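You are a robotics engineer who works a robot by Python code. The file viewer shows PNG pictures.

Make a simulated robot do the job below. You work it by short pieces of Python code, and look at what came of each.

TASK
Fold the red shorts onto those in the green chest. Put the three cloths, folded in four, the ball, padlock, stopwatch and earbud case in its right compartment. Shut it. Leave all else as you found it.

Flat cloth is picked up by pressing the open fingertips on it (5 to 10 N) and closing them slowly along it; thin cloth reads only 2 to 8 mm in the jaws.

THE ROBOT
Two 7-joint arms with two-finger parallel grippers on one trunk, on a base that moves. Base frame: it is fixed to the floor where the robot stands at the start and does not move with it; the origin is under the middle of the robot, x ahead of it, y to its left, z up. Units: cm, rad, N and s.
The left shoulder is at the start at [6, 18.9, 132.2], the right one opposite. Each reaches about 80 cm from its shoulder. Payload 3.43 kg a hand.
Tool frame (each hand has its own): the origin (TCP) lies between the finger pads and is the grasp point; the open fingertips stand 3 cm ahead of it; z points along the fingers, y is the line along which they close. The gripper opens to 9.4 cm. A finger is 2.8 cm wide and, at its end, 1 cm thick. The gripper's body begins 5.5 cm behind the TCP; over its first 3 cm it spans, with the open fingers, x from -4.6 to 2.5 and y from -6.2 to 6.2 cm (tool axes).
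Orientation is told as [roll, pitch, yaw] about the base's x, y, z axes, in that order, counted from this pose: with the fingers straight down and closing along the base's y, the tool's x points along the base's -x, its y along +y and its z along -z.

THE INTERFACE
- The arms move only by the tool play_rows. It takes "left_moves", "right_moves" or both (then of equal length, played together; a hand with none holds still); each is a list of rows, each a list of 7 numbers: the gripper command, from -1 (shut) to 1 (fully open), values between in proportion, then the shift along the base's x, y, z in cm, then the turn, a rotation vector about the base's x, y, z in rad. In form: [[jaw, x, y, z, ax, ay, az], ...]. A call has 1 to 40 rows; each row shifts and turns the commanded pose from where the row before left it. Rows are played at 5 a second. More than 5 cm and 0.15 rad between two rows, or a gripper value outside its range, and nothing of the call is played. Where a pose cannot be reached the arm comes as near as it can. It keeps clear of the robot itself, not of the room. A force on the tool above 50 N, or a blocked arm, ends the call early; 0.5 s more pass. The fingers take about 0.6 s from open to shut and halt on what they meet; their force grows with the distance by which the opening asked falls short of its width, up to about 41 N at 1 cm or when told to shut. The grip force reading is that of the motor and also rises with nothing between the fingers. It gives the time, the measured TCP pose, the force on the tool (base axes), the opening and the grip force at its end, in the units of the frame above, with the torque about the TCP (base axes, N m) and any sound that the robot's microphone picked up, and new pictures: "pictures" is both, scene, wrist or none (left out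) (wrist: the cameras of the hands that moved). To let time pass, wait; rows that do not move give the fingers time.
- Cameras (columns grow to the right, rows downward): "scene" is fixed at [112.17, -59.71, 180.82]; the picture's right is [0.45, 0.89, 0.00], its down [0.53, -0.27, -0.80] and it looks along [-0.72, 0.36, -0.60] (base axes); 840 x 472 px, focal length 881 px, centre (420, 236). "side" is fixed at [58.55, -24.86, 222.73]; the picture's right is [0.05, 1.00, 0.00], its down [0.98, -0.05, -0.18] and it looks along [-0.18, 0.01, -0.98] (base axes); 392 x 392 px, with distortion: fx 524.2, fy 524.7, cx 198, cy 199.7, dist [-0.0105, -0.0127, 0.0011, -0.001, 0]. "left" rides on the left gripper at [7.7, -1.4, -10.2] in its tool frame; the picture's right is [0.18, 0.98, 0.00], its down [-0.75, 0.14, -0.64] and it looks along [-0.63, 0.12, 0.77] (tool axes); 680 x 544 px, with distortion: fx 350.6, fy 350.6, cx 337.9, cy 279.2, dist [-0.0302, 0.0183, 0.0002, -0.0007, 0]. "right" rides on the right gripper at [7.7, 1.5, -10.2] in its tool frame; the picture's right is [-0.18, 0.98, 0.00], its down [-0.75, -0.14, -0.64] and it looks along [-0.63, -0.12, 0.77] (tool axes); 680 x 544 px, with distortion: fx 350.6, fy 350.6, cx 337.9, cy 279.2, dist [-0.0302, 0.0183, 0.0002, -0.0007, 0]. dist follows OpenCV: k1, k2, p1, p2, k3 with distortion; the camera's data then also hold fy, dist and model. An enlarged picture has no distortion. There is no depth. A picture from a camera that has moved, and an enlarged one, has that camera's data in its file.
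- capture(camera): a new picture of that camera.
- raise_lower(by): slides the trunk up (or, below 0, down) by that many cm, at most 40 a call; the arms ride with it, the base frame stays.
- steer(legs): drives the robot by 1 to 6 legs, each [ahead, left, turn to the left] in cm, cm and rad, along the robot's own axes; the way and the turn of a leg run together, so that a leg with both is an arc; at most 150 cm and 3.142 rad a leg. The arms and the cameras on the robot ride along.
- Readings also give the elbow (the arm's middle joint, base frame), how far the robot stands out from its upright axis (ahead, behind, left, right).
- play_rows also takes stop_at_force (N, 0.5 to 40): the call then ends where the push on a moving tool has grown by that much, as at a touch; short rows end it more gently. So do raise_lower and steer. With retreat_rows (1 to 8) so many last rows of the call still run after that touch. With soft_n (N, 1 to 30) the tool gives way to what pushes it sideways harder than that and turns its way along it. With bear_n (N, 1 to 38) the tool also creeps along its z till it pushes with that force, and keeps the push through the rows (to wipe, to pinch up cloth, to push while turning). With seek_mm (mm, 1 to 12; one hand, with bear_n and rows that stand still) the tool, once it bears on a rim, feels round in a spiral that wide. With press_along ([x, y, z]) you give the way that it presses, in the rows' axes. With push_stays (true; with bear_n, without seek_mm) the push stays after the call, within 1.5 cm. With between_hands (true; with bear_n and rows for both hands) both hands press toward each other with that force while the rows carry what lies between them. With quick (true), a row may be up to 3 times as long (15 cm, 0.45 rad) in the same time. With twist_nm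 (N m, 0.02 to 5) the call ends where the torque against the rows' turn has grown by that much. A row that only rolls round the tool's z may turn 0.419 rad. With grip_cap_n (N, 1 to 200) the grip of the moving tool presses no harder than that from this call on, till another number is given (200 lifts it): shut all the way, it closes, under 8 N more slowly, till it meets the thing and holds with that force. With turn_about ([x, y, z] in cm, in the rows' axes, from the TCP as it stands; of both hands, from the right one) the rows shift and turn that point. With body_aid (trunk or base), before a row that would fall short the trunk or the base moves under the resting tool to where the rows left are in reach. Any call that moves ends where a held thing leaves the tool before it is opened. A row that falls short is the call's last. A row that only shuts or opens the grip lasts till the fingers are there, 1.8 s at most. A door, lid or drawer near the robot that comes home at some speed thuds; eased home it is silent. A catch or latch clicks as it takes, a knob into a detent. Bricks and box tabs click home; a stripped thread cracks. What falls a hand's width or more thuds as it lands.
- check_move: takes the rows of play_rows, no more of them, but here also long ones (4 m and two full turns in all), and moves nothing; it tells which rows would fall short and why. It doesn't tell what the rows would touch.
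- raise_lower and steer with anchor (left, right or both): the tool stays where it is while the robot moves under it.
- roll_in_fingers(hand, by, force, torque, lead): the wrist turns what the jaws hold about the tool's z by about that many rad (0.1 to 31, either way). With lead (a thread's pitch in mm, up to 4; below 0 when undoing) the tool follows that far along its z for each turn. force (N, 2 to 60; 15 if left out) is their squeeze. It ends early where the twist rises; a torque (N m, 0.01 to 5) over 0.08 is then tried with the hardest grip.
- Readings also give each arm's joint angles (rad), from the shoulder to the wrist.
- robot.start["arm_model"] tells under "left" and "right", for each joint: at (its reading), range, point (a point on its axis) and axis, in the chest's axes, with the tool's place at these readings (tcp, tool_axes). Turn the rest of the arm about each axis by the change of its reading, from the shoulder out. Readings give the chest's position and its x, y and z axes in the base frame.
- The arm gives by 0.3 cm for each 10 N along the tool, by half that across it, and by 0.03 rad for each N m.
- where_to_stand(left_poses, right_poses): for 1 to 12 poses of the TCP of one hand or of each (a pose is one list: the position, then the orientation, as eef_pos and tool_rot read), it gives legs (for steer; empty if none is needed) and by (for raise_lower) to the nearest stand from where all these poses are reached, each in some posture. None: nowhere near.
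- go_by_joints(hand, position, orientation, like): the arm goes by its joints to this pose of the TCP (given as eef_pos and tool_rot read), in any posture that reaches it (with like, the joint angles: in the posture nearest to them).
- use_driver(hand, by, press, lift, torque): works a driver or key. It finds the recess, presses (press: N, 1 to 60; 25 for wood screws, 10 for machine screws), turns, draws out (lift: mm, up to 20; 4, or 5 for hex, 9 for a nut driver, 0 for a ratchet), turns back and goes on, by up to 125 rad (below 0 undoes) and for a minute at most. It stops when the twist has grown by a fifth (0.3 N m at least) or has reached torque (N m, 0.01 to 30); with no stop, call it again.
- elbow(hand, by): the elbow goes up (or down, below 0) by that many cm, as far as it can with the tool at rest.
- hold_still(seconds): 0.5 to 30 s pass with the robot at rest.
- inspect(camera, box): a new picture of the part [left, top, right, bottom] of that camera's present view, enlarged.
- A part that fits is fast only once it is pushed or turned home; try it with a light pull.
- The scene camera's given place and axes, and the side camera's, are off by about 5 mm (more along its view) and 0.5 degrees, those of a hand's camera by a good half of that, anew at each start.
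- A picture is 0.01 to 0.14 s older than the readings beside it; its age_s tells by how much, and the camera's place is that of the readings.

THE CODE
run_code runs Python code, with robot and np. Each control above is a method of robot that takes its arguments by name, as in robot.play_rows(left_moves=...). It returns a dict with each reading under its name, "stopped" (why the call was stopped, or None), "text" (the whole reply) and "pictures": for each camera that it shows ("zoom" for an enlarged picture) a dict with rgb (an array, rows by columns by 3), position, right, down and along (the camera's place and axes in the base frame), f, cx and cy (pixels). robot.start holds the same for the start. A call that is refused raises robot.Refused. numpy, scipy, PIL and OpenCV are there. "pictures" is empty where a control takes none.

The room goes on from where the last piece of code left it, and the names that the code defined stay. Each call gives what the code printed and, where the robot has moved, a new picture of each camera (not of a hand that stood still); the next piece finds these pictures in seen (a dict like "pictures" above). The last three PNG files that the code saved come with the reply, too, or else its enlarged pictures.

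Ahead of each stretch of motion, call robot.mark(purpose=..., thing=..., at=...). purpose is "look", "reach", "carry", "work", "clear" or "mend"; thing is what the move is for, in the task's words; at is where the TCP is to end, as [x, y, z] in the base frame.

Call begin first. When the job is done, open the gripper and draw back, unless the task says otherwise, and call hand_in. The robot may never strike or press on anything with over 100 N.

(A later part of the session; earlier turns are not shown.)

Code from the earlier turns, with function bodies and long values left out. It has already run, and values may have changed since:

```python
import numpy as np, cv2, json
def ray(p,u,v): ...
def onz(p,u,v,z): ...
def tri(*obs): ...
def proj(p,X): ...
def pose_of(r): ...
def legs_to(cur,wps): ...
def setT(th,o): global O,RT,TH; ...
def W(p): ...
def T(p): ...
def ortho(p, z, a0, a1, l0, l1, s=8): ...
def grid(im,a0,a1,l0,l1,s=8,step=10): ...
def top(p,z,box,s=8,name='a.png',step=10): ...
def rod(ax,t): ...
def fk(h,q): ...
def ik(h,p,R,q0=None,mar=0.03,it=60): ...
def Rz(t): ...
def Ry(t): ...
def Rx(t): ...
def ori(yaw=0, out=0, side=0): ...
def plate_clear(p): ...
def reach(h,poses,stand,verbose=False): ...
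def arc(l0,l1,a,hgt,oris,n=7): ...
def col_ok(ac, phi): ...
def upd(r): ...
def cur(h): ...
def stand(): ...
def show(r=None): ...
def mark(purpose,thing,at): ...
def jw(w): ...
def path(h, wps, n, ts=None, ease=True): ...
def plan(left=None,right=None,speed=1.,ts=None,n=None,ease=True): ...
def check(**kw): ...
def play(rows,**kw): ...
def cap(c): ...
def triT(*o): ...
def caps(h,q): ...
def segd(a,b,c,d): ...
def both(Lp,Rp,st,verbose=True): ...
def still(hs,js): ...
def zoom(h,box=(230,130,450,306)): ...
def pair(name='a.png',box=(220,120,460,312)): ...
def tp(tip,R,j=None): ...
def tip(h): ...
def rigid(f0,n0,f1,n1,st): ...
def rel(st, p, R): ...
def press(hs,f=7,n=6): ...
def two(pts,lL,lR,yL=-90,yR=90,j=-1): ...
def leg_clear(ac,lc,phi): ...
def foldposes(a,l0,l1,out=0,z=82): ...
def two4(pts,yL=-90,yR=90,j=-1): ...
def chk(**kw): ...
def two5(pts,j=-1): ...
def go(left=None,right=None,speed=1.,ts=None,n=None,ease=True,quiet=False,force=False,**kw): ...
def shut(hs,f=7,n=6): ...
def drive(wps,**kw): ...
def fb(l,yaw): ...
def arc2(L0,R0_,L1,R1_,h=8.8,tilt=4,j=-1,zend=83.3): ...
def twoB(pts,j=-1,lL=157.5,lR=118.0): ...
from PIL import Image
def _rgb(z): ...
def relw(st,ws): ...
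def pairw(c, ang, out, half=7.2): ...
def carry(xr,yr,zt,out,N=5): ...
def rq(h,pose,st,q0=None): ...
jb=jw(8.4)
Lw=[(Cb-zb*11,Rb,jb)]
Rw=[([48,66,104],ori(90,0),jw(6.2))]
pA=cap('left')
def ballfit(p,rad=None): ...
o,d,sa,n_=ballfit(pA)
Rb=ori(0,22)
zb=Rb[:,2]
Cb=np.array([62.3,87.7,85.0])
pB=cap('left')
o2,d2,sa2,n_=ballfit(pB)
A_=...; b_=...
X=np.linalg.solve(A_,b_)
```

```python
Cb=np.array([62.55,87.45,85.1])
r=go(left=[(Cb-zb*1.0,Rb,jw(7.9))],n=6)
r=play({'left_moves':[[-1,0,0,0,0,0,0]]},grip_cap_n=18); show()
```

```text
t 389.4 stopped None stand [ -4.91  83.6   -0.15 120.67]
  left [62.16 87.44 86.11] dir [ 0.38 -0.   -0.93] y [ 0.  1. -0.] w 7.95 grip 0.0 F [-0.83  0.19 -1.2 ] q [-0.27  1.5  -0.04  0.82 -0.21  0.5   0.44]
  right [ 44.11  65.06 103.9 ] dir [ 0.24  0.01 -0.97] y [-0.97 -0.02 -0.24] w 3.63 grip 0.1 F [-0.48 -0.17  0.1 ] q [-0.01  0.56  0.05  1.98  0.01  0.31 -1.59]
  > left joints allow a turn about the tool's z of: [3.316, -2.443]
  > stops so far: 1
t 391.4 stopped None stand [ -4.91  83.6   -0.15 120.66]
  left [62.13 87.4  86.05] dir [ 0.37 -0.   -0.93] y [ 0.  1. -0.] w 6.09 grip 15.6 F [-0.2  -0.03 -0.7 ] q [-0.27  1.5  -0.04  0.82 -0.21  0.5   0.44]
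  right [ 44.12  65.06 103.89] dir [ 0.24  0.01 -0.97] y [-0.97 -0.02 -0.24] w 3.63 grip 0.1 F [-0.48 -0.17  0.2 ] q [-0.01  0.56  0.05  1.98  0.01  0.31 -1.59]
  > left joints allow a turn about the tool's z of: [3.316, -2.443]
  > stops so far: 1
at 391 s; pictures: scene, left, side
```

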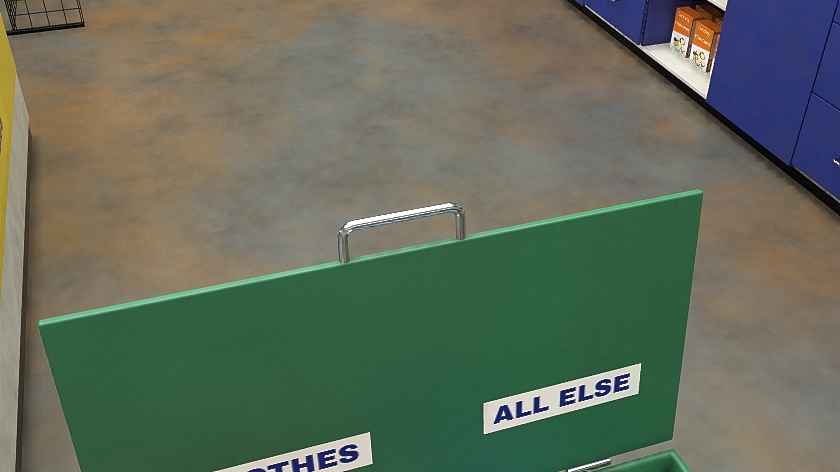

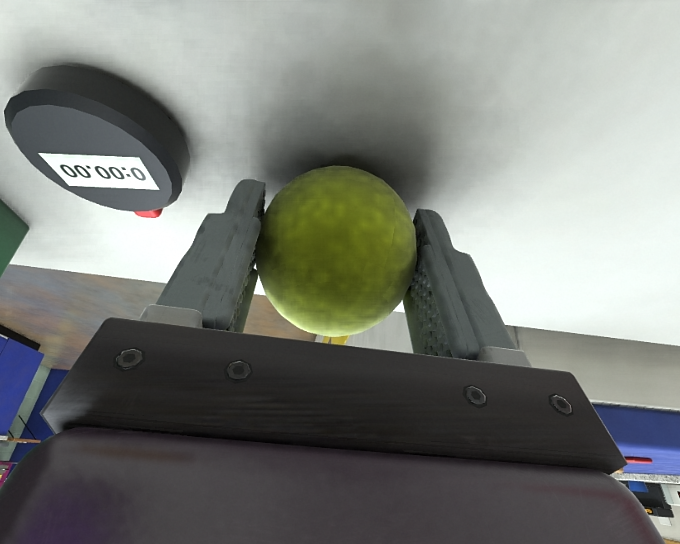

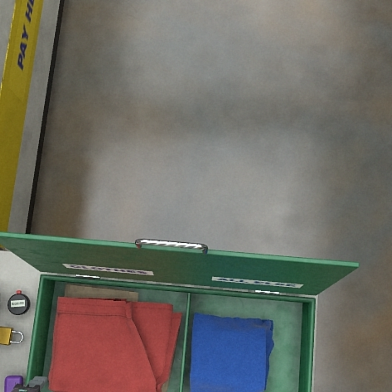

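```python
pB=cap('left'); o2,d2,sa2,n_=ballfit(pB); Xb=T(o2+d2*3.15/sa2); pl_,Rl_=cur('left'); ball_in=Rl_.T@(Xb-pl_); print(Xb,ball_in)
jp=jw(6.2)
Lw=[([59.5,89,95],ori(0,20),-1),([47,101,103],ori(0,8),-1),([46,102,103.5],ori(0,7),-1)]
Rw=[([44.6,65.6,103.9],ori(90,13),jw(4)),([50.5,76.5,101],ori(90,4),jp),([53.1,80.6,95],ori(90,0),jp)]
t=chk(left=Lw,right=Rw,ts=[0.3,0.75,1],n=13); print(t)
both([w[:2] for w in Lw],[w[:2] for w in Rw],tuple(stand()))
if 'every row' in t:
    mark('reach','padlock',[53.1,80.6,85.5])
    r=go(left=Lw,right=Rw,ts=[0.3,0.75,1],n=13)
    pP=cap('right'); top(pP,83.6,(44,66,70,90),30,'/tmp/a.png',2)
```

```text
[63.27 87.64 85.05] [-0.68  0.25  1.35]
every row is in reach
[59.5 89.  95. ] [ 44.6  65.6 103.9] err 0.00 0.00 plate 27.4 26.2 arms 15.4 [-0.26  1.17  0.01  1.12 -0.18  0.51  0.4 ] [-0.02  0.6   0.04  1.92 -0.01  0.36 -1.54]
[ 47 101 103] [ 50.5  76.5 101. ] err 0.00 0.01 plate 25.6 29.3 arms 13.4 [-0.03  0.67  0.11  1.69 -0.01  0.54  0.05] [-0.24  0.95 -0.08  1.45 -0.02  0.75 -1.32]
[ 46.  102.  103.5] [53.1 80.6 95. ] err 0.00 0.00 plate 25.1 27.3 arms 11.6 [-0.01  0.64  0.11  1.72 -0.    0.56  0.02] [-0.3   1.26 -0.13  1.1   0.    0.91 -1.28]
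t 395.5 stopped None stand [ -4.91  83.6   -0.15 120.66]
  left [ 46.09 102.   103.46] dir [ 0.12  0.   -0.99] y [-0.  1.  0.] w 6.06 grip 15.6 F [-0.32  0.16 -0.9 ] q [-0.01  0.61  0.14  1.73 -0.01  0.54  0.02]
  right [53.12 80.54 95.05] dir [ 0. -0. -1.] y [-1.  0. -0.] w 6.18 grip 0.0 F [-0.51  0.03 -0.1 ] q [-0.3   1.21 -0.09  1.13 -0.01  0.89 -1.27]
  > left joints allow a turn about the tool's z of: [2.967, -2.967]
  > right joints allow a turn about the tool's z of: [4.189, -1.745]
  > stops so far: 1
at 396 s; pictures: scene, right, left, side, a.png
```

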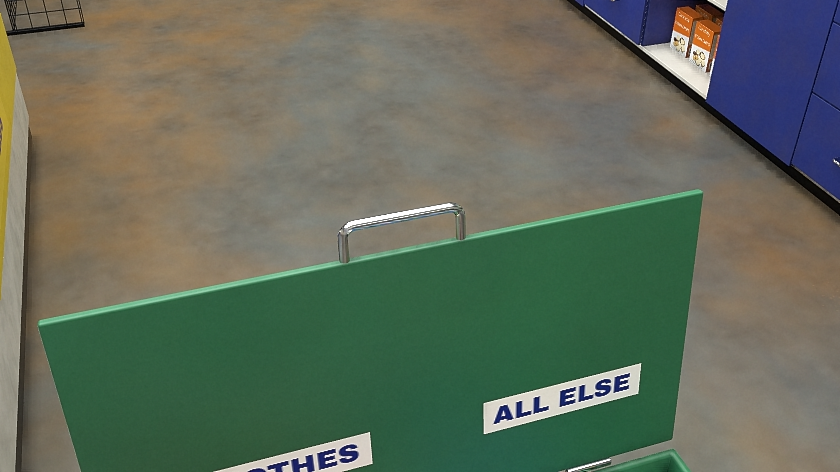

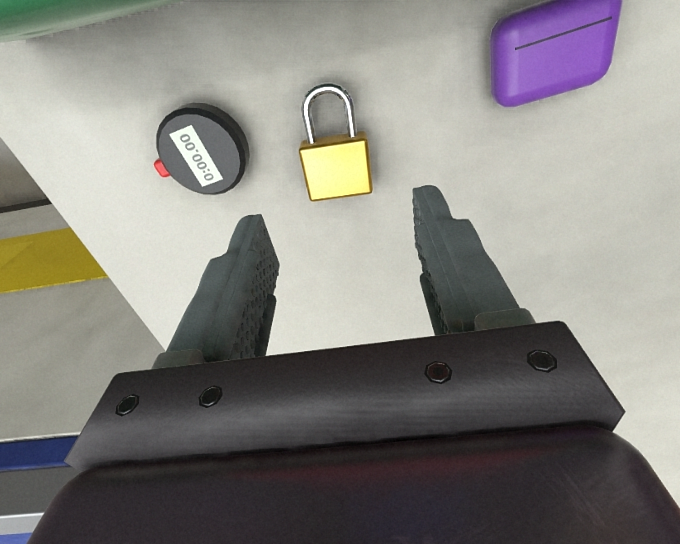

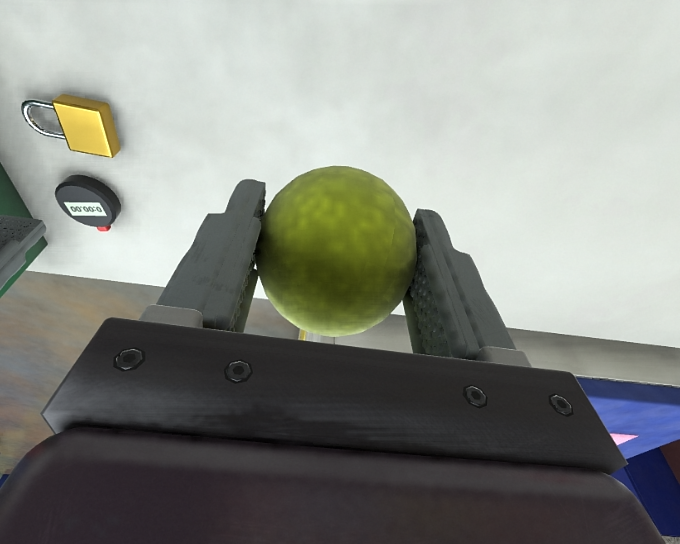

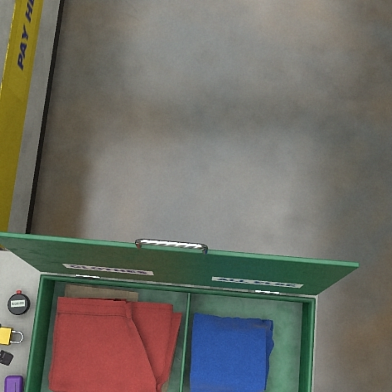

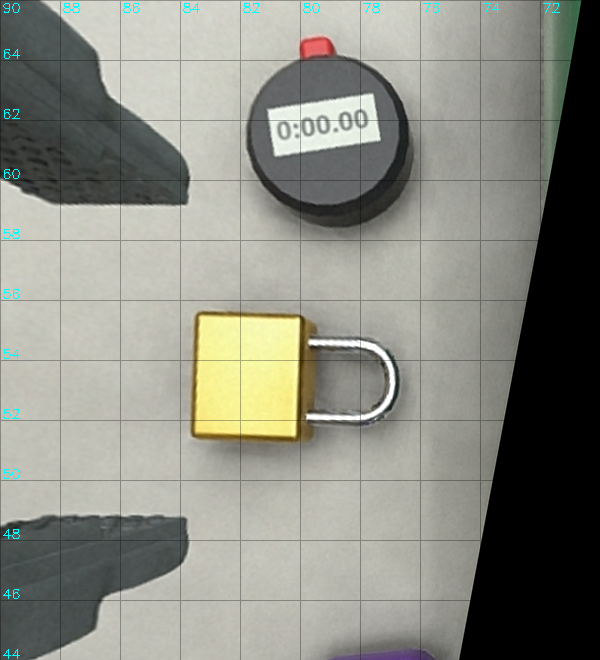

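```python
r=go(right=[([53.4,81.45,89],ori(89.3,0),jw(5.9)),([53.4,81.5,85.5],ori(89.3,0),jw(5.9))],n=6)
r=play({'right_moves':[[-1,0,0,0,0,0,0]]},grip_cap_n=28); show()
```

```text
t 397.2 stopped None stand [ -4.91  83.6   -0.15 120.66]
  left [ 46.07 102.02 103.47] dir [ 0.12  0.   -0.99] y [-0.  1.  0.] w 6.06 grip 14.8 F [-0.32  0.16 -0.9 ] q [-0.01  0.61  0.14  1.73 -0.01  0.54  0.02]
  right [53.35 81.5  85.45] dir [-0. -0. -1.] y [-1.    0.01  0.  ] w 5.88 grip 0.1 F [-0.19 -0.83  0.1 ] q [-0.32  1.47 -0.07  0.91 -0.    0.84 -1.25]
  > right joints allow a turn about the tool's z of: [4.189, -1.745]
  > stops so far: 1
t 397.9 stopped None stand [ -4.91  83.6   -0.15 120.66]
  left [ 46.09 102.01 103.47] dir [ 0.12  0.   -0.99] y [-0.  1.  0.] w 6.06 grip 15.4 F [-0.44  0.24 -1.  ] q [-0.01  0.61  0.14  1.73 -0.01  0.54  0.02]
  right [53.36 81.52 85.43] dir [-0.  0. -1.] y [-1.    0.01  0.  ] w 4.35 grip 23.2 F [-1.06 -1.06 -0.1 ] q [-0.31  1.47 -0.07  0.91  0.    0.84 -1.25]
  > right joints allow a turn about the tool's z of: [4.189, -1.745]
  > stops so far: 1
at 398 s; pictures: scene, right, side
```

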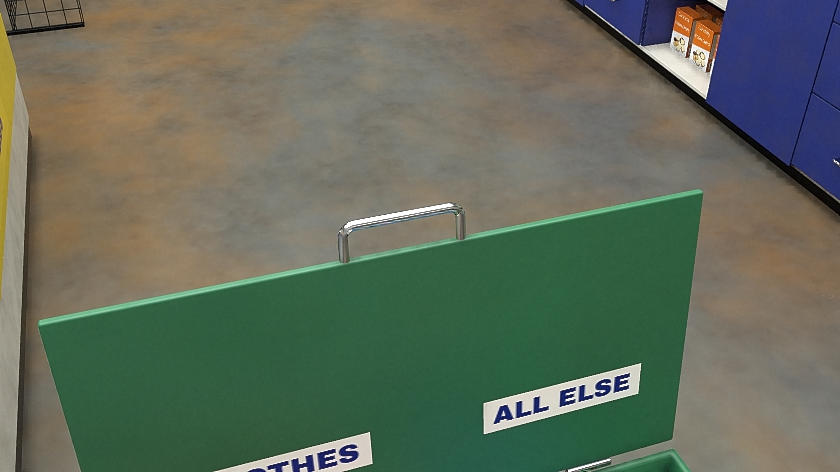

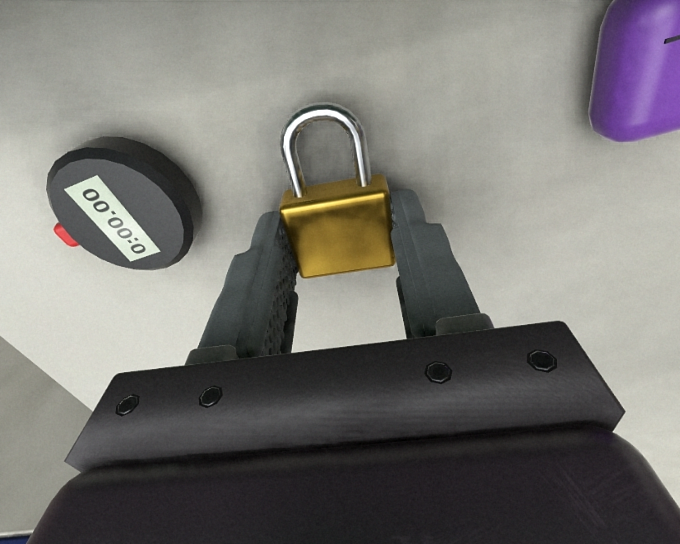

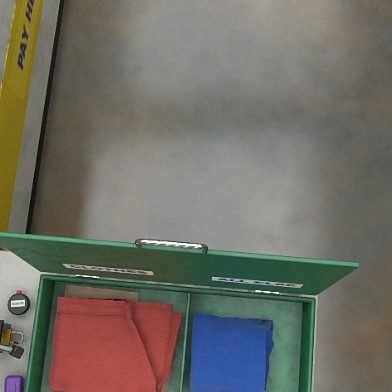

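```python
pPg=cap('right')
pr_,Rr_=cur('right')
print('apex',T(onz(pPg,322,102,82.9))-pr_,'corners',[ (T(onz(pPg,*uv,83.8))-pr_).round(1) for uv in [(281,207),(389,193),(395,264),(302,277)]])
Lw=[([45.6,100,103.3],ori(0,6),-1),([42.5,82,102],ori(0,2,-3),-1),([40.3,63,100],ori(0,0,-7),-1)]
Rw=[([52.6,81,97.5],ori(90,0),-1),([49,60,101.5],ori(90,0),-1),([46,40,101.5],ori(90,0),-1)]
t=chk(left=Lw,right=Rw,ts=[0.3,0.65,1],n=18); print(t)
both([w[:2] for w in Lw],[w[:2] for w in Rw],tuple(stand()))
if 'every row' in t:
    mark('carry','ball',[40,13.5,87.3])
    r=go(left=Lw,right=Rw,ts=[0.3,0.65,1],n=18)
    r=drive([(-5,36,0)])
```

```text
apex [-0.46 -4.88 -2.53] corners [array([ 1.8, -1.9, -1.6]), array([-2.2, -1.6, -1.6]), array([-2.1,  1.7, -1.6]), array([ 1.9,  1.6, -1.6])]
every row is in reach
[ 45.6 100.  103.3] [52.6 81.  97.5] err 0.00 0.03 plate 24.3 27.8 arms 9.3 [-0.06  0.63  0.13  1.7  -0.01  0.57  0.07] [-0.31  1.2  -0.15  1.16  0.    0.93 -1.27]
[ 42.5  82.  102. ] [ 49.   60.  101.5] err 0.00 0.00 plate 19.6 32.5 arms 11.4 [-0.44  0.73  0.1   1.59  0.05  0.66  0.41] [ 0.1   0.92 -0.09  1.53  0.    0.79 -1.67]
[ 40.3  63.  100. ] [ 46.   40.  101.5] err 0.01 0.01 plate 20.9 32.7 arms 12.9 [-0.75  1.09 -0.03  1.11  0.11  0.89  0.69] [ 0.5   1.03 -0.13  1.35  0.    0.89 -2.07]
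t 402.9 stopped None stand [ -4.91  83.6   -0.15 120.68]
  left [ 40.28  62.98 100.07] dir [ 0.   -0.13 -0.99] y [-0.    0.99 -0.13] w 6.09 grip 15.1 F [-0.21  0.07 -0.7 ] q [-0.76  1.04  0.02  1.13  0.12  0.86  0.69]
  right [ 45.98  39.98 101.52] dir [ 0.  0. -1.] y [-1.  0. -0.] w 4.35 grip 24.7 F [-0.76 -0.31 -1.4 ] q [ 0.5   0.93  0.02  1.31  0.01  0.88 -2.08]
  > left joints allow a turn about the tool's z of: [3.665, -2.269]
  > right joints allow a turn about the tool's z of: [5.061, -0.873]
  > stops so far: 1
t 406.4 stopped None stand [ -4.76  36.14  -0.61 120.66]
  left [39.89 15.02 99.98] dir [ 0.   -0.12 -0.99] y [ 0.    0.99 -0.12] w 6.06 grip 14.9 F [-0.15  0.38 -0.6 ] q [-0.76  1.04  0.02  1.13  0.11  0.87  0.7 ]
  right [ 45.53  -7.9  101.53] dir [ 0.  0. -1.] y [-1.    0.01 -0.  ] w 4.35 grip 24.4 F [-1.19 -0.17 -2.1 ] q [ 0.5   0.93  0.02  1.32  0.01  0.88 -2.08]
  > stops so far: 1
at 406 s; pictures: scene, right, left, side
```

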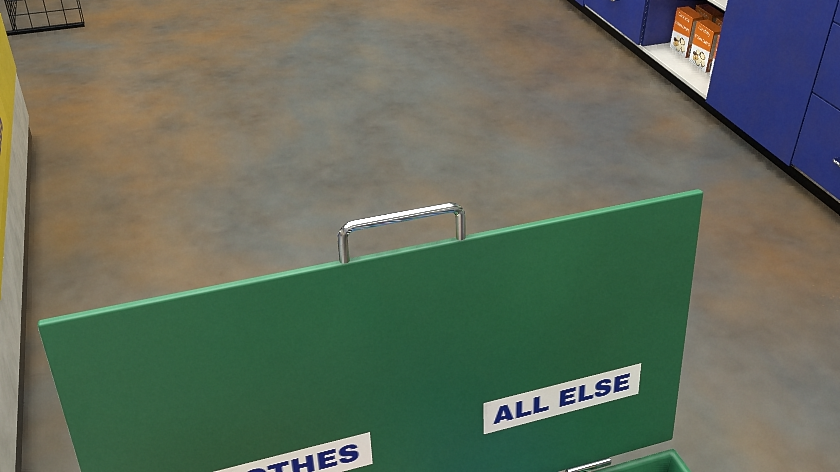

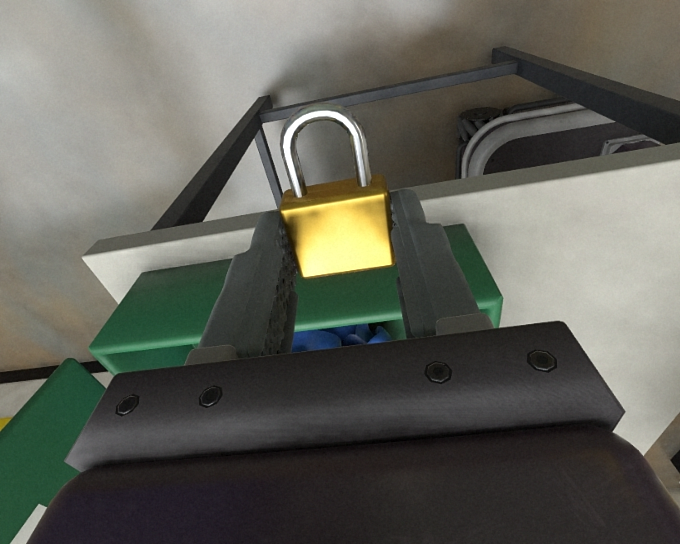

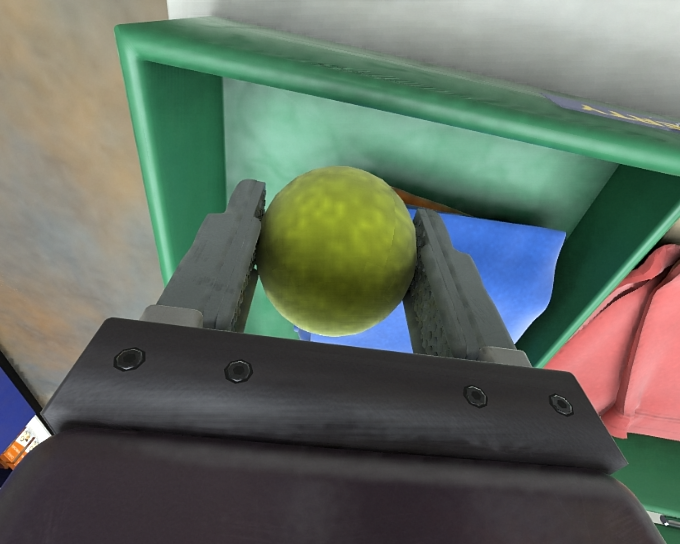

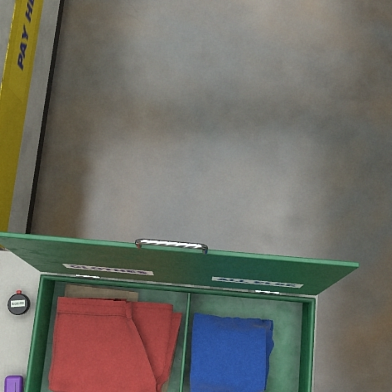

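```python
pl=cap('left')
for nm,uv,z in [('rim inner',(300,93),91.7),('rim inner',(450,126),91.7),('rim outer',(300,66),92),('corner inner top',(141,62),91.7),('right wall foot',(224,130),82.7),('blue edge',(470,214),86.5),('orange',(397,188),84.5)]:
    print(nm,T(onz(pl,*uv,z)).round(1))
for sd in (-8,-11):
    Rq=ori(0,0,sd); c=np.array([40.2,12.7,85.95]); P=c-Rq@ball_in
    print(P.round(2),chk(left=[(P+[0,0.6,8],Rq,-1),(P,Rq,-1)]))
```

```text
rim inner [36.2 11.5 91.7]
rim inner [36.1 19.  91.7]
rim outer [35.  11.4 92. ]
corner inner top [36.5  3.6 91.7]
right wall foot [42.2  4.2 82.7]
blue edge [42.7 23.8 86.5]
orange [42.9 18.4 84.5]
[39.52 12.64 87.32] every row is in reach
[39.52 12.72 87.33] every row is in reach
at 406 s; pictures: scene, side
```

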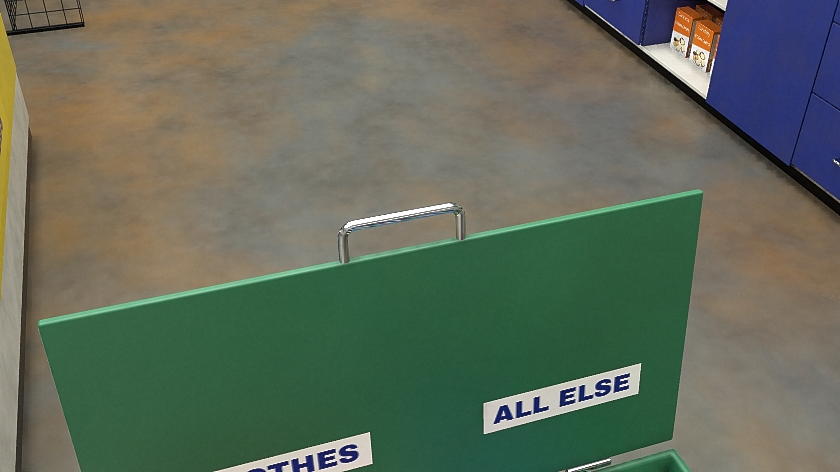

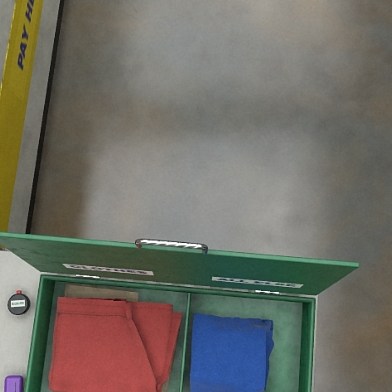

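```python
Rq=ori(0,0,-8); P=np.array([39.5,12.65,87.35])
r=go(left=[(P+[0.1,0.5,7.5],Rq,-1),(P+[0,0,1.1],Rq,-1)],n=7)
if not r['stopped']:
    r=go(left=[(P+[0,0,-0.6],Rq,-1)],n=5,ease=False,stop_at_force=3)
```

```text
t 408.1 stopped None stand [ -4.76  36.15  -0.61 120.67]
  left [39.49 12.73 88.44] dir [ 0.   -0.14 -0.99] y [-0.    0.99 -0.14] w 6.09 grip 14.7 F [-0.37  0.45 -0.8 ] q [-0.79  1.34  0.04  0.91  0.14  0.76  0.7 ]
  right [ 45.54  -7.81 101.57] dir [ 0.  0. -1.] y [-1.  0. -0.] w 4.35 grip 24.6 F [-0.52  0.13 -1.6 ] q [ 0.5   0.93  0.02  1.32  0.01  0.88 -2.08]
  > left joints allow a turn about the tool's z of: [3.665, -2.269]
  > stops so far: 1
t 409.6 stopped stopped in row 5 (left hand): the force on the tool changed by as much as was asked; the commanded pose now lies on the row's line, as far along as the tool got stand [ -4.76  36.15  -0.61 120.67]
  left [39.49 12.69 87.38] dir [ 0.   -0.14 -0.99] y [-0.    0.99 -0.14] w 6.06 grip 15.4 F [0.16 0.32 0.7 ] q [-0.79  1.37  0.04  0.88  0.14  0.75  0.7 ]
  right [ 45.53  -7.81 101.57] dir [ 0.  0. -1.] y [-1.  0. -0.] w 4.35 grip 24.6 F [-1.06 -0.35 -1.5 ] q [ 0.5   0.93  0.02  1.32  0.01  0.88 -2.08]
  > left joints allow a turn about the tool's z of: [3.665, -2.269]
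  > stops so far: 1
  > stopped in row 5 (left hand): the force on the tool changed by as much as was asked; the commanded pose now lies on the row's line, as far along as the tool got
at 410 s; pictures: scene, left, side
```

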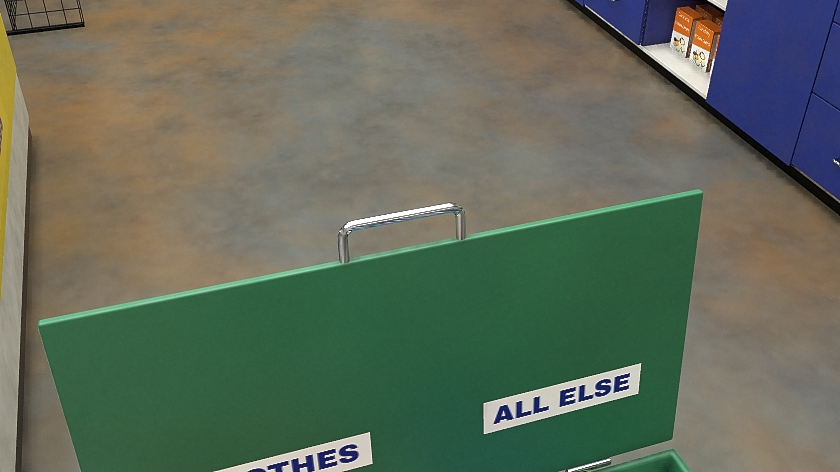

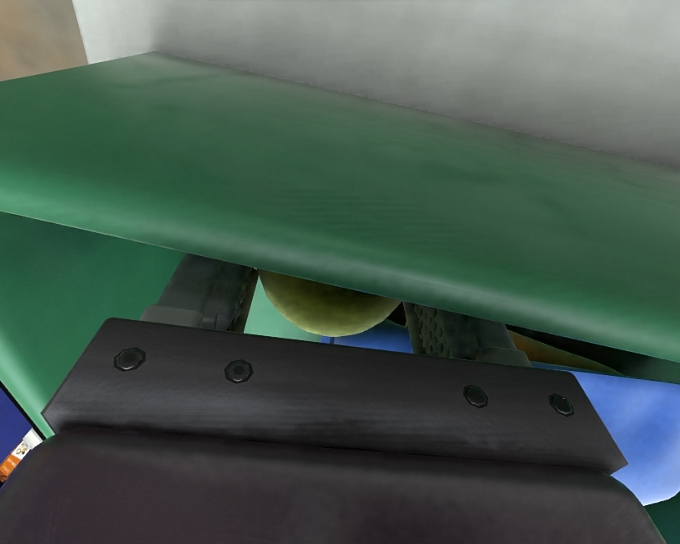

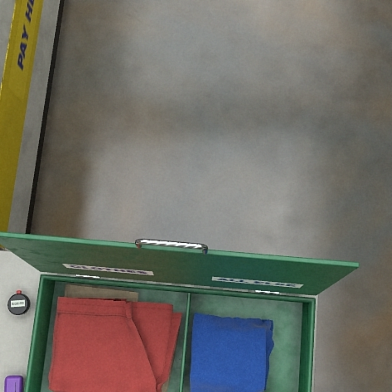

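```python
mark('clear','ball',[40,40,102])
jo=jw(7.6)
r=play({'left_moves':[[jo,0,0,0,0,0,0]]})
p0,_=cur('left'); zq=Rq[:,2]
Lw=[(p0-zq*5+[0.2,0,0],Rq,jo),([40,16,98.5],ori(-5,0,-7),jo),([40,28,102],ori(-45,0,-3),jo),([40,42,102],ori(-88,0,0),jo)]
Rw=[([45.6,-7.8,101.5],ori(90,0),-1),([45.8,-7,101.5],ori(90,0),-1),([47.5,3,101],ori(90,0),-1),([48.5,10.6,97.5],ori(90,0),-1)]
t=chk(left=Lw,right=Rw,ts=[0.16,0.32,0.66,1],n=19); print(t)
both([w[:2] for w in Lw],[w[:2] for w in Rw],tuple(stand()))
if 'every row' in t:
    mark('carry','padlock',[48.5,10.6,86.5])
    r=go(left=Lw,right=Rw,ts=[0.16,0.32,0.66,1],n=19)
    pr=cap('right'); top(pr,82.7,(33,72,0,25),20,'/tmp/a.png',2)
```

```text
every row is in reach
[39.7  13.36 92.31] [ 45.6  -7.8 101.5] err 0.01 0.01 plate 18.0 32.6 arms 13.2 [-0.78  1.25  0.03  0.96  0.14  0.8   0.7 ] [ 0.5   0.95  0.01  1.29  0.    0.89 -2.08]
[40.  16.  98.5] [ 45.8  -7.  101.5] err 0.02 0.01 plate 20.2 32.6 arms 13.0 [-0.75  1.06  0.05  1.12  0.12  0.84  0.59] [ 0.49  0.94  0.01  1.3   0.    0.89 -2.07]
[ 40  28 102] [ 47.5   3.  101. ] err 0.00 0.00 plate 19.9 33.0 arms 15.1 [-0.58  0.74  0.16  1.48  0.06  0.74 -0.24] [ 0.29  0.87  0.06  1.42  0.    0.8  -1.87]
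[ 40  42 102] [48.5 10.6 97.5] err 0.02 0.01 plate 21.0 31.6 arms 21.3 [-0.32  0.56  0.25  1.72 -0.    0.61 -1.21] [ 0.13  0.91  0.09  1.43  0.    0.71 -1.71]
t 414.9 stopped None stand [ -4.76  36.15  -0.61 120.65]
  left [ 39.95  42.11 102.08] dir [ 0. -0. -1.] y [1.   0.04 0.  ] w 7.56 grip 0.0 F [-0.24  0.27 -0.1 ] q [-0.31  0.54  0.28  1.71  0.    0.61 -1.22]
  right [48.46 10.63 97.52] dir [ 0. -0. -1.] y [-1.    0.01 -0.  ] w 4.35 grip 23.9 F [-0.79 -0.11 -1.9 ] q [ 0.13  0.88  0.12  1.44  0.    0.7  -1.7 ]
  > left joints allow a turn about the tool's z of: [1.745, -4.189]
  > right joints allow a turn about the tool's z of: [4.712, -1.222]
  > stops so far: 1
at 415 s; pictures: scene, right, left, side, a.png
```

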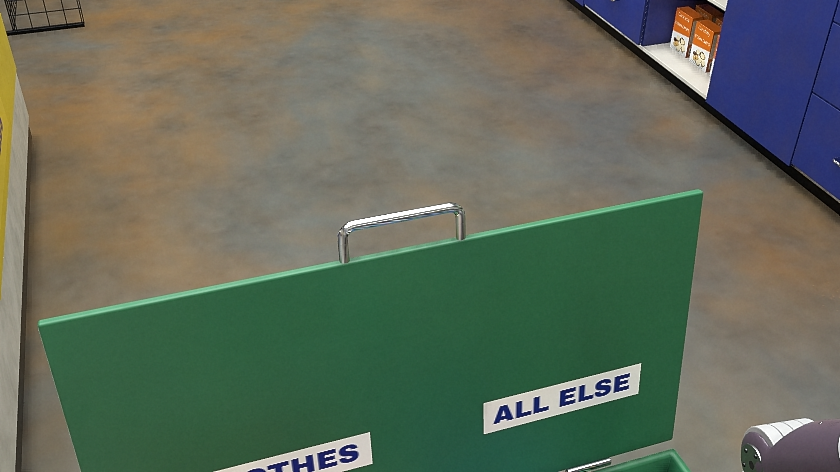

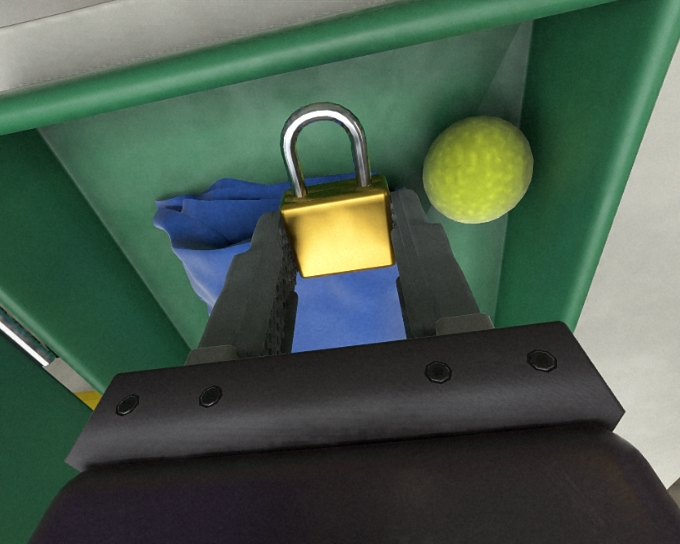

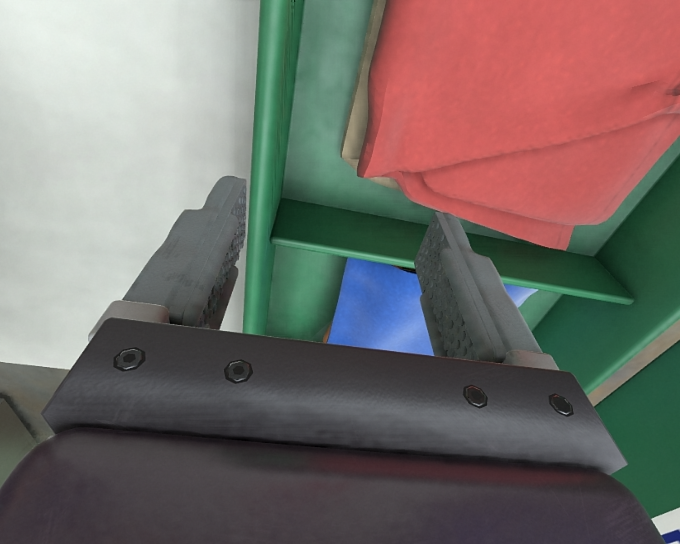

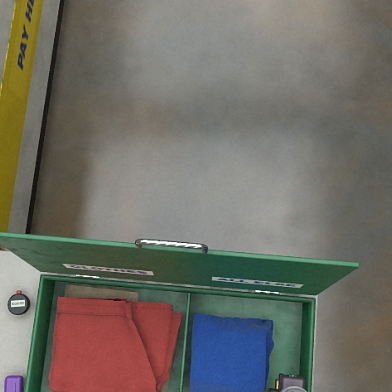

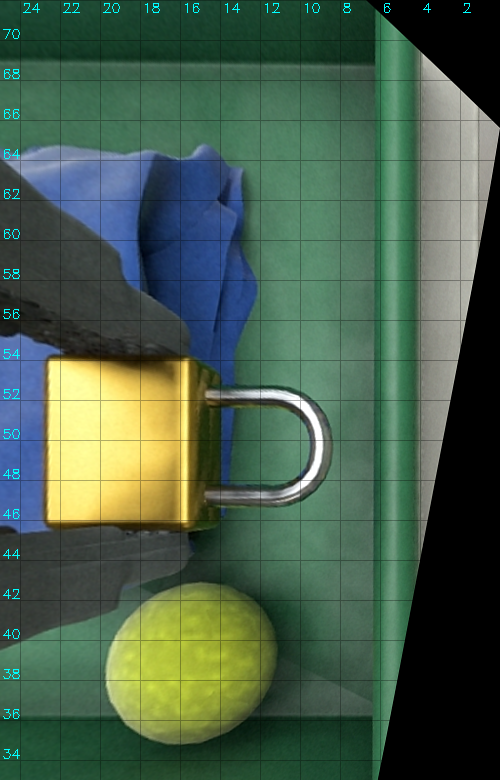

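```python
Rq=ori(90,0)
r=go(right=[([48.4,10.8,93],Rq,-1),([48.4,10.8,87.5],Rq,-1)],n=6)
if not r['stopped']:
    r=go(right=[([48.4,10.8,85.9],Rq,-1)],n=5,ease=False,stop_at_force=3)
```

```text
t 416.5 stopped None stand [ -4.76  36.15  -0.61 120.65]
  left [ 39.94  42.09 102.09] dir [ 0. -0. -1.] y [1.   0.04 0.  ] w 7.56 grip 0.0 F [-0.13  0.18 -0.1 ] q [-0.31  0.53  0.28  1.71  0.    0.61 -1.22]
  right [48.35 10.81 87.53] dir [ 0.  0. -1.] y [-1. -0.  0.] w 4.35 grip 24.7 F [-1.49 -0.21 -1.7 ] q [ 0.12  1.1   0.18  1.31  0.    0.55 -1.71]
  > right joints allow a turn about the tool's z of: [4.712, -1.222]
  > stops so far: 1
t 417.9 stopped stopped in row 5 (right hand): the force on the tool changed by as much as was asked; the commanded pose now lies on the row's line, as far along as the tool got stand [ -4.76  36.15  -0.61 120.65]
  left [ 39.97  42.1  102.08] dir [ 0. -0. -1.] y [1.   0.04 0.  ] w 7.56 grip 0.0 F [-0.34  0.26 -0.1 ] q [-0.31  0.53  0.28  1.71  0.    0.61 -1.22]
  right [48.47 10.82 86.72] dir [ 0.  0. -1.] y [-1. -0.  0.] w 4.35 grip 24.8 F [-1.17 -0.26 -1.7 ] q [ 0.12  1.12  0.18  1.29  0.    0.55 -1.71]
  > right joints allow a turn about the tool's z of: [4.712, -1.222]
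  > stops so far: 1
  > stopped in row 5 (right hand): the force on the tool changed by as much as was asked; the commanded pose now lies on the row's line, as far along as the tool got
at 418 s; pictures: scene, right, side
```

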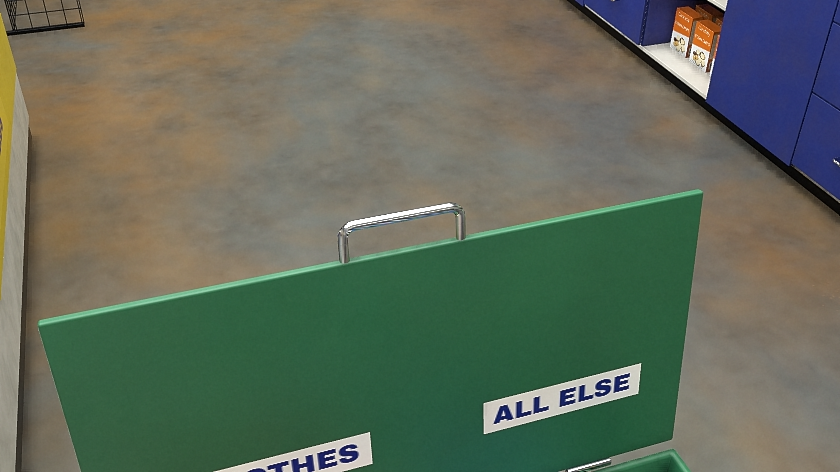

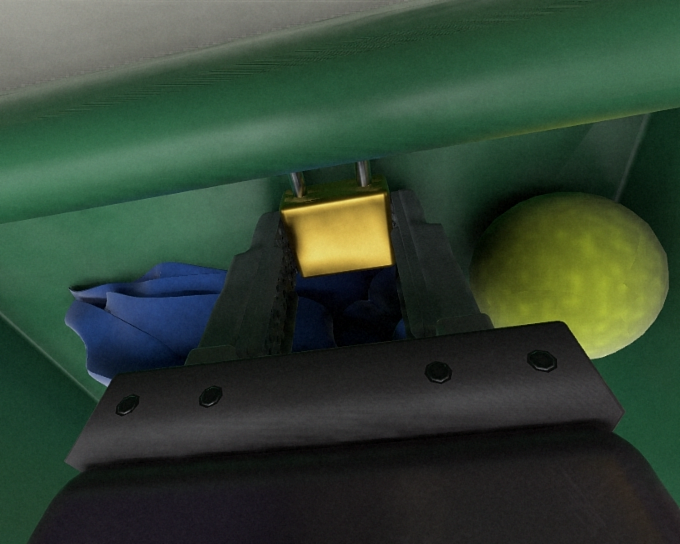

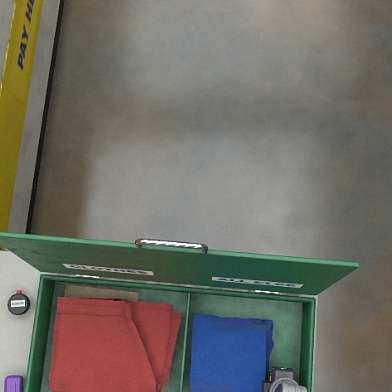

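```python
mark('clear','padlock',[48.5,10.8,97])
jo=jw(5.4)
r=play({'right_moves':[[jo,0,0,0,0,0,0]]})
js=jw(7.6)
Rw=[([48.5,10.8,91.5],ori(90,0),jo),([49,12,98],ori(80,1),jo),([53,20,101],ori(35,8),js),([55,23,100.5],ori(0,12),js)]
t=chk(right=Rw,ts=[0.17,0.35,0.72,1],n=16); print(t)
if 'every row' in t:
    r=go(right=Rw,ts=[0.17,0.35,0.72,1],n=16)
    pz=robot.inspect(camera='side',box=[170,272,320,392])['pictures']['zoom']; Image.fromarray(pz['rgb']).resize((784,784)).save('/tmp/a.png')
# gripper plate width from the hand picture
pr=cap('right'); p_,R_=cur('right')
for uv in [(116,373),(565,322),(67,463),(623,411)]:
    o,d=ray(pr,*uv); o=R_.T@(T(o)-p_); d=R_.T@(RT.T@d); print(uv,(o+d*(2.5-o[0])/d[0]).round(2))
```

```text
every row is in reach
t 422.9 stopped None stand [ -4.76  36.15  -0.61 120.66]
  left [ 39.94  42.15 102.08] dir [ 0. -0. -1.] y [1.   0.04 0.  ] w 7.56 grip 0.0 F [-0.17  0.48 -0.2 ] q [-0.31  0.54  0.28  1.71  0.    0.61 -1.22]
  right [ 54.96  22.98 100.4 ] dir [ 0.2   0.   -0.98] y [0. 1. 0.] w 7.65 grip 0.0 F [-0.86 -0.32 -0.2 ] q [-0.12  0.89  0.12  1.31 -0.03  0.62  0.14]
  > right joints allow a turn about the tool's z of: [2.793, -3.142]
  > stops so far: 1
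(116, 373) [ 2.5  -4.19 -5.8 ]
(565, 322) [ 2.5   4.69 -5.86]
(67, 463) [ 2.5  -4.14 -7.62]
(623, 411) [ 2.5   4.66 -7.57]
at 423 s; pictures: scene, right, side, a.png
```

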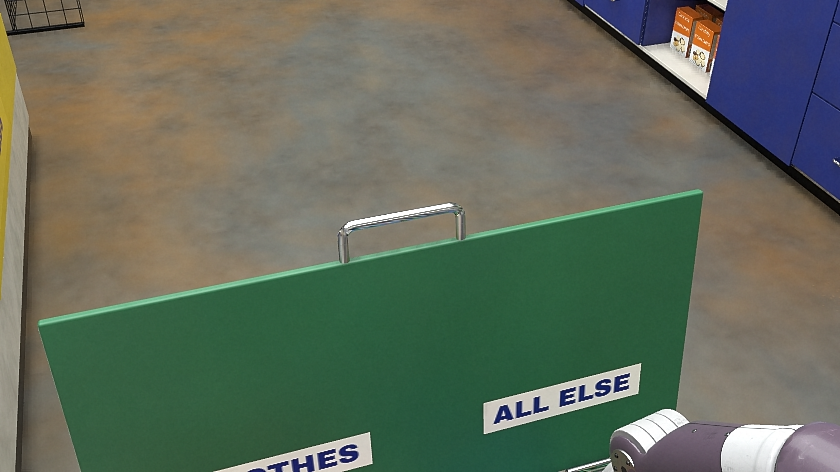

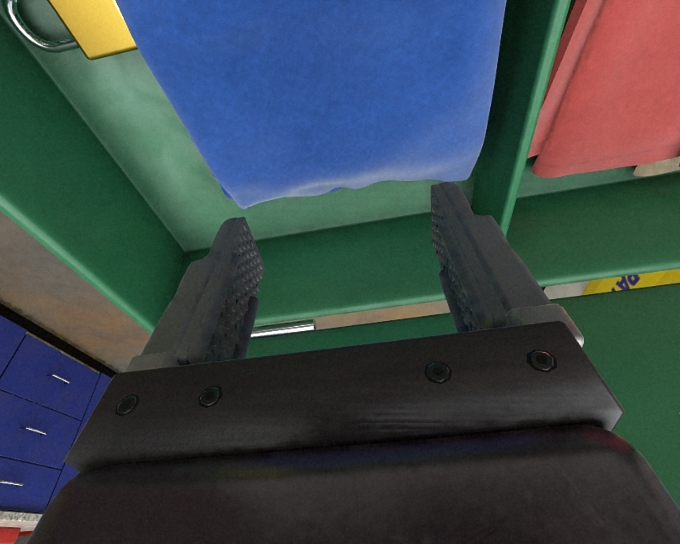

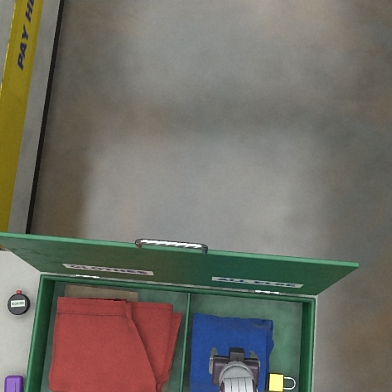

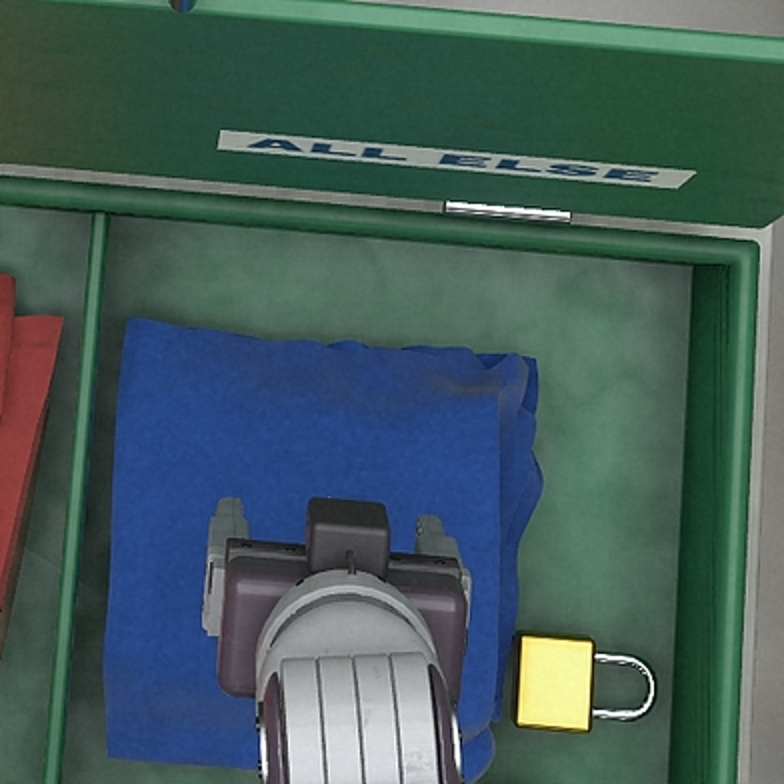

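```python
mark('reach','stopwatch',[61,78.9,85.4])
r=drive([(-4.5,90,0)])
Rs=ori(0,10); zs=Rs[:,2]
tips=np.array([61.7,79.0,82.45])
Rw=[tp(tips-zs*8,Rs,js)]
print(chk(right=Rw+[tp(tips,Rs,js)]))
```

```text
t 426.4 stopped None stand [ -4.89  90.01   0.2  120.65]
  left [ 39.83  96.81 102.08] dir [ 0. -0. -1.] y [1.   0.05 0.  ] w 7.56 grip 0.0 F [ 0.03  0.51 -0.3 ] q [-0.31  0.54  0.28  1.71  0.    0.61 -1.22]
  right [ 55.05  77.78 100.44] dir [ 0.2   0.   -0.98] y [-0.01  1.    0.  ] w 7.65 grip 0.1 F [-0.55 -0.38  0.1 ] q [-0.12  0.89  0.12  1.31 -0.04  0.62  0.15]
  > stops so far: 1
every row is in reach
at 426 s; pictures: scene, right, left, side
```

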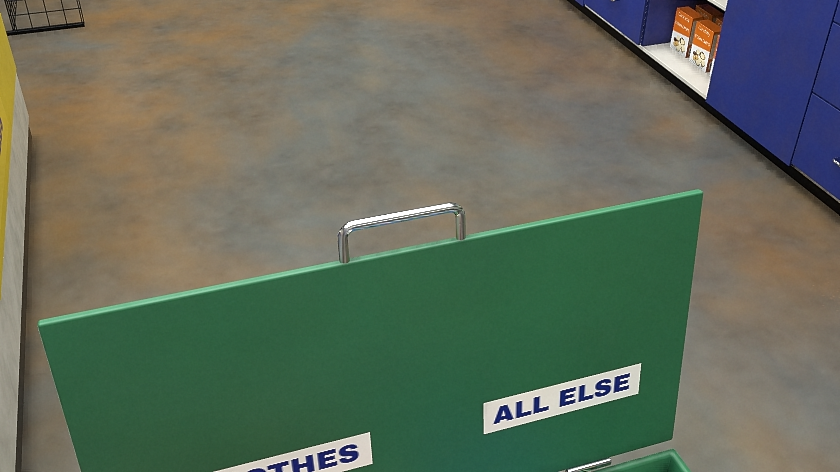

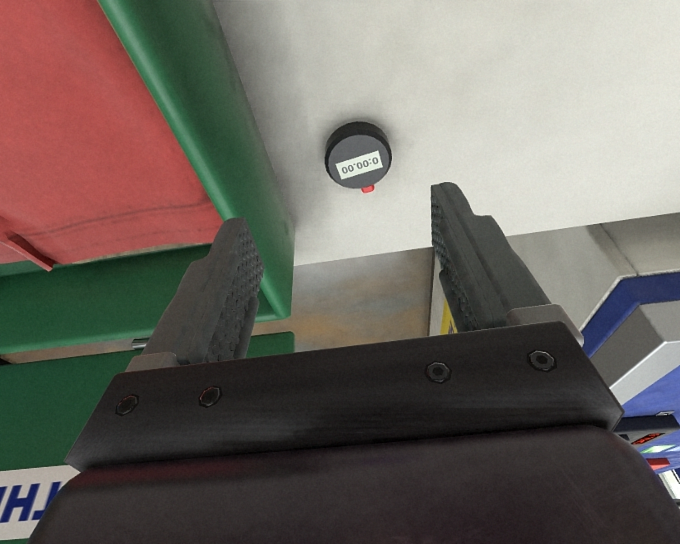

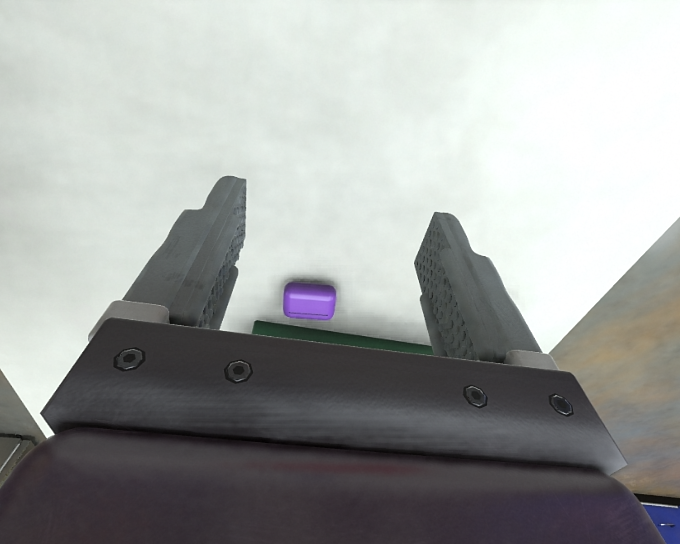

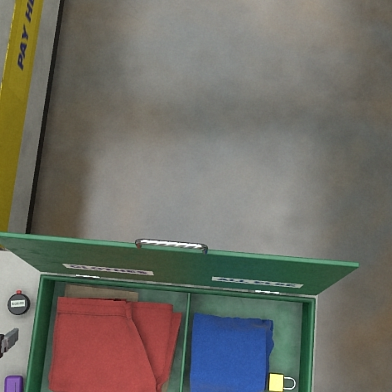

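```python
pS=cap('right')
top(pS,83.7,(54,68,69,86),36,'/tmp/a.png',2)
zs_=zoom('right',(310,110,410,200)); Image.fromarray(_rgb(zs_)).save('/tmp/b.png')
print(triT((pS,359.5,165),(pP,196,156),(pPg,112,216)))
print(triT((pS,359.5,165),(pPg,112,216)))
```

```text
(array([62.14, 79.1 , 83.31]), [0.27, 0.19, 0.19])
(array([62.63, 79.15, 82.76]), [0.17, 0.17])
at 426 s; pictures: a.png, b.png
```

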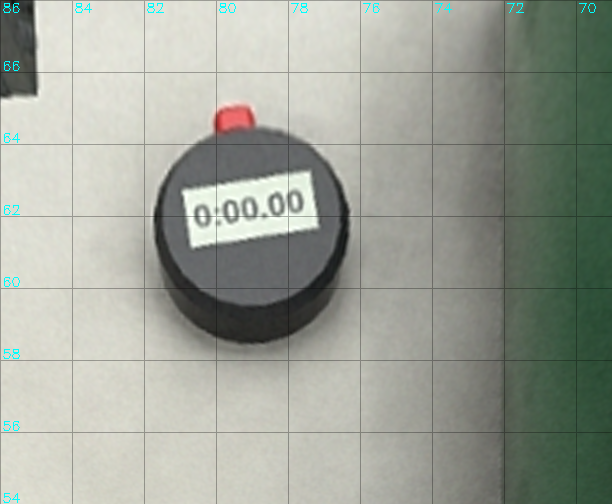

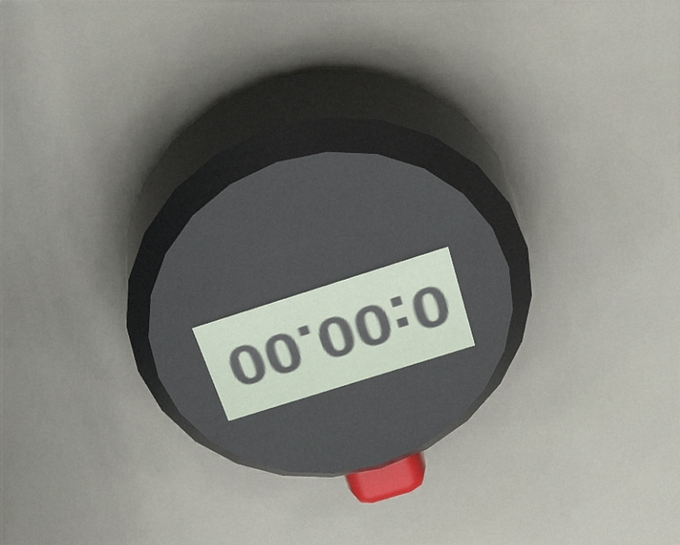

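```python
tips=np.array([61.9,79.05,82.45]); js2=jw(7.2)
r=go(right=[tp(tips-zs*6,Rs,js2),tp(tips,Rs,js2)],n=8)
if not r['stopped']:
    r=play({'right_moves':[[-1,0,0,0,0,0,0]]},grip_cap_n=18); show()
```

```text
t 428.4 stopped None stand [ -4.89  90.     0.2  120.66]
  left [ 39.82  96.76 102.1 ] dir [ 0. -0. -1.] y [1.   0.05 0.  ] w 7.56 grip 0.0 F [ 0.02  0.61 -0.4 ] q [-0.31  0.53  0.28  1.71  0.    0.61 -1.22]
  right [61.38 79.03 85.36] dir [ 0.18  0.   -0.98] y [-0.  1.  0.] w 7.35 grip 0.0 F [-0.51 -0.68  0.1 ] q [-0.13  1.65 -0.09  0.53 -0.03  0.87  0.15]
  > right joints allow a turn about the tool's z of: [2.793, -3.142]
  > stops so far: 1
t 429.8 stopped None stand [ -4.89  90.     0.2  120.66]
  left [ 39.85  96.73 102.1 ] dir [ 0. -0. -1.] y [1.   0.05 0.  ] w 7.56 grip 0.0 F [ 0.02  0.61 -0.4 ] q [-0.31  0.53  0.28  1.71  0.    0.61 -1.22]
  right [61.42 79.07 85.33] dir [ 0.17  0.   -0.99] y [-0.  1.  0.] w 5.46 grip 15.4 F [-0.82 -0.62 -0.2 ] q [-0.13  1.66 -0.09  0.52 -0.03  0.89  0.15]
  > right joints allow a turn about the tool's z of: [2.793, -3.142]
  > stops so far: 1
at 430 s; pictures: scene, right, side
```

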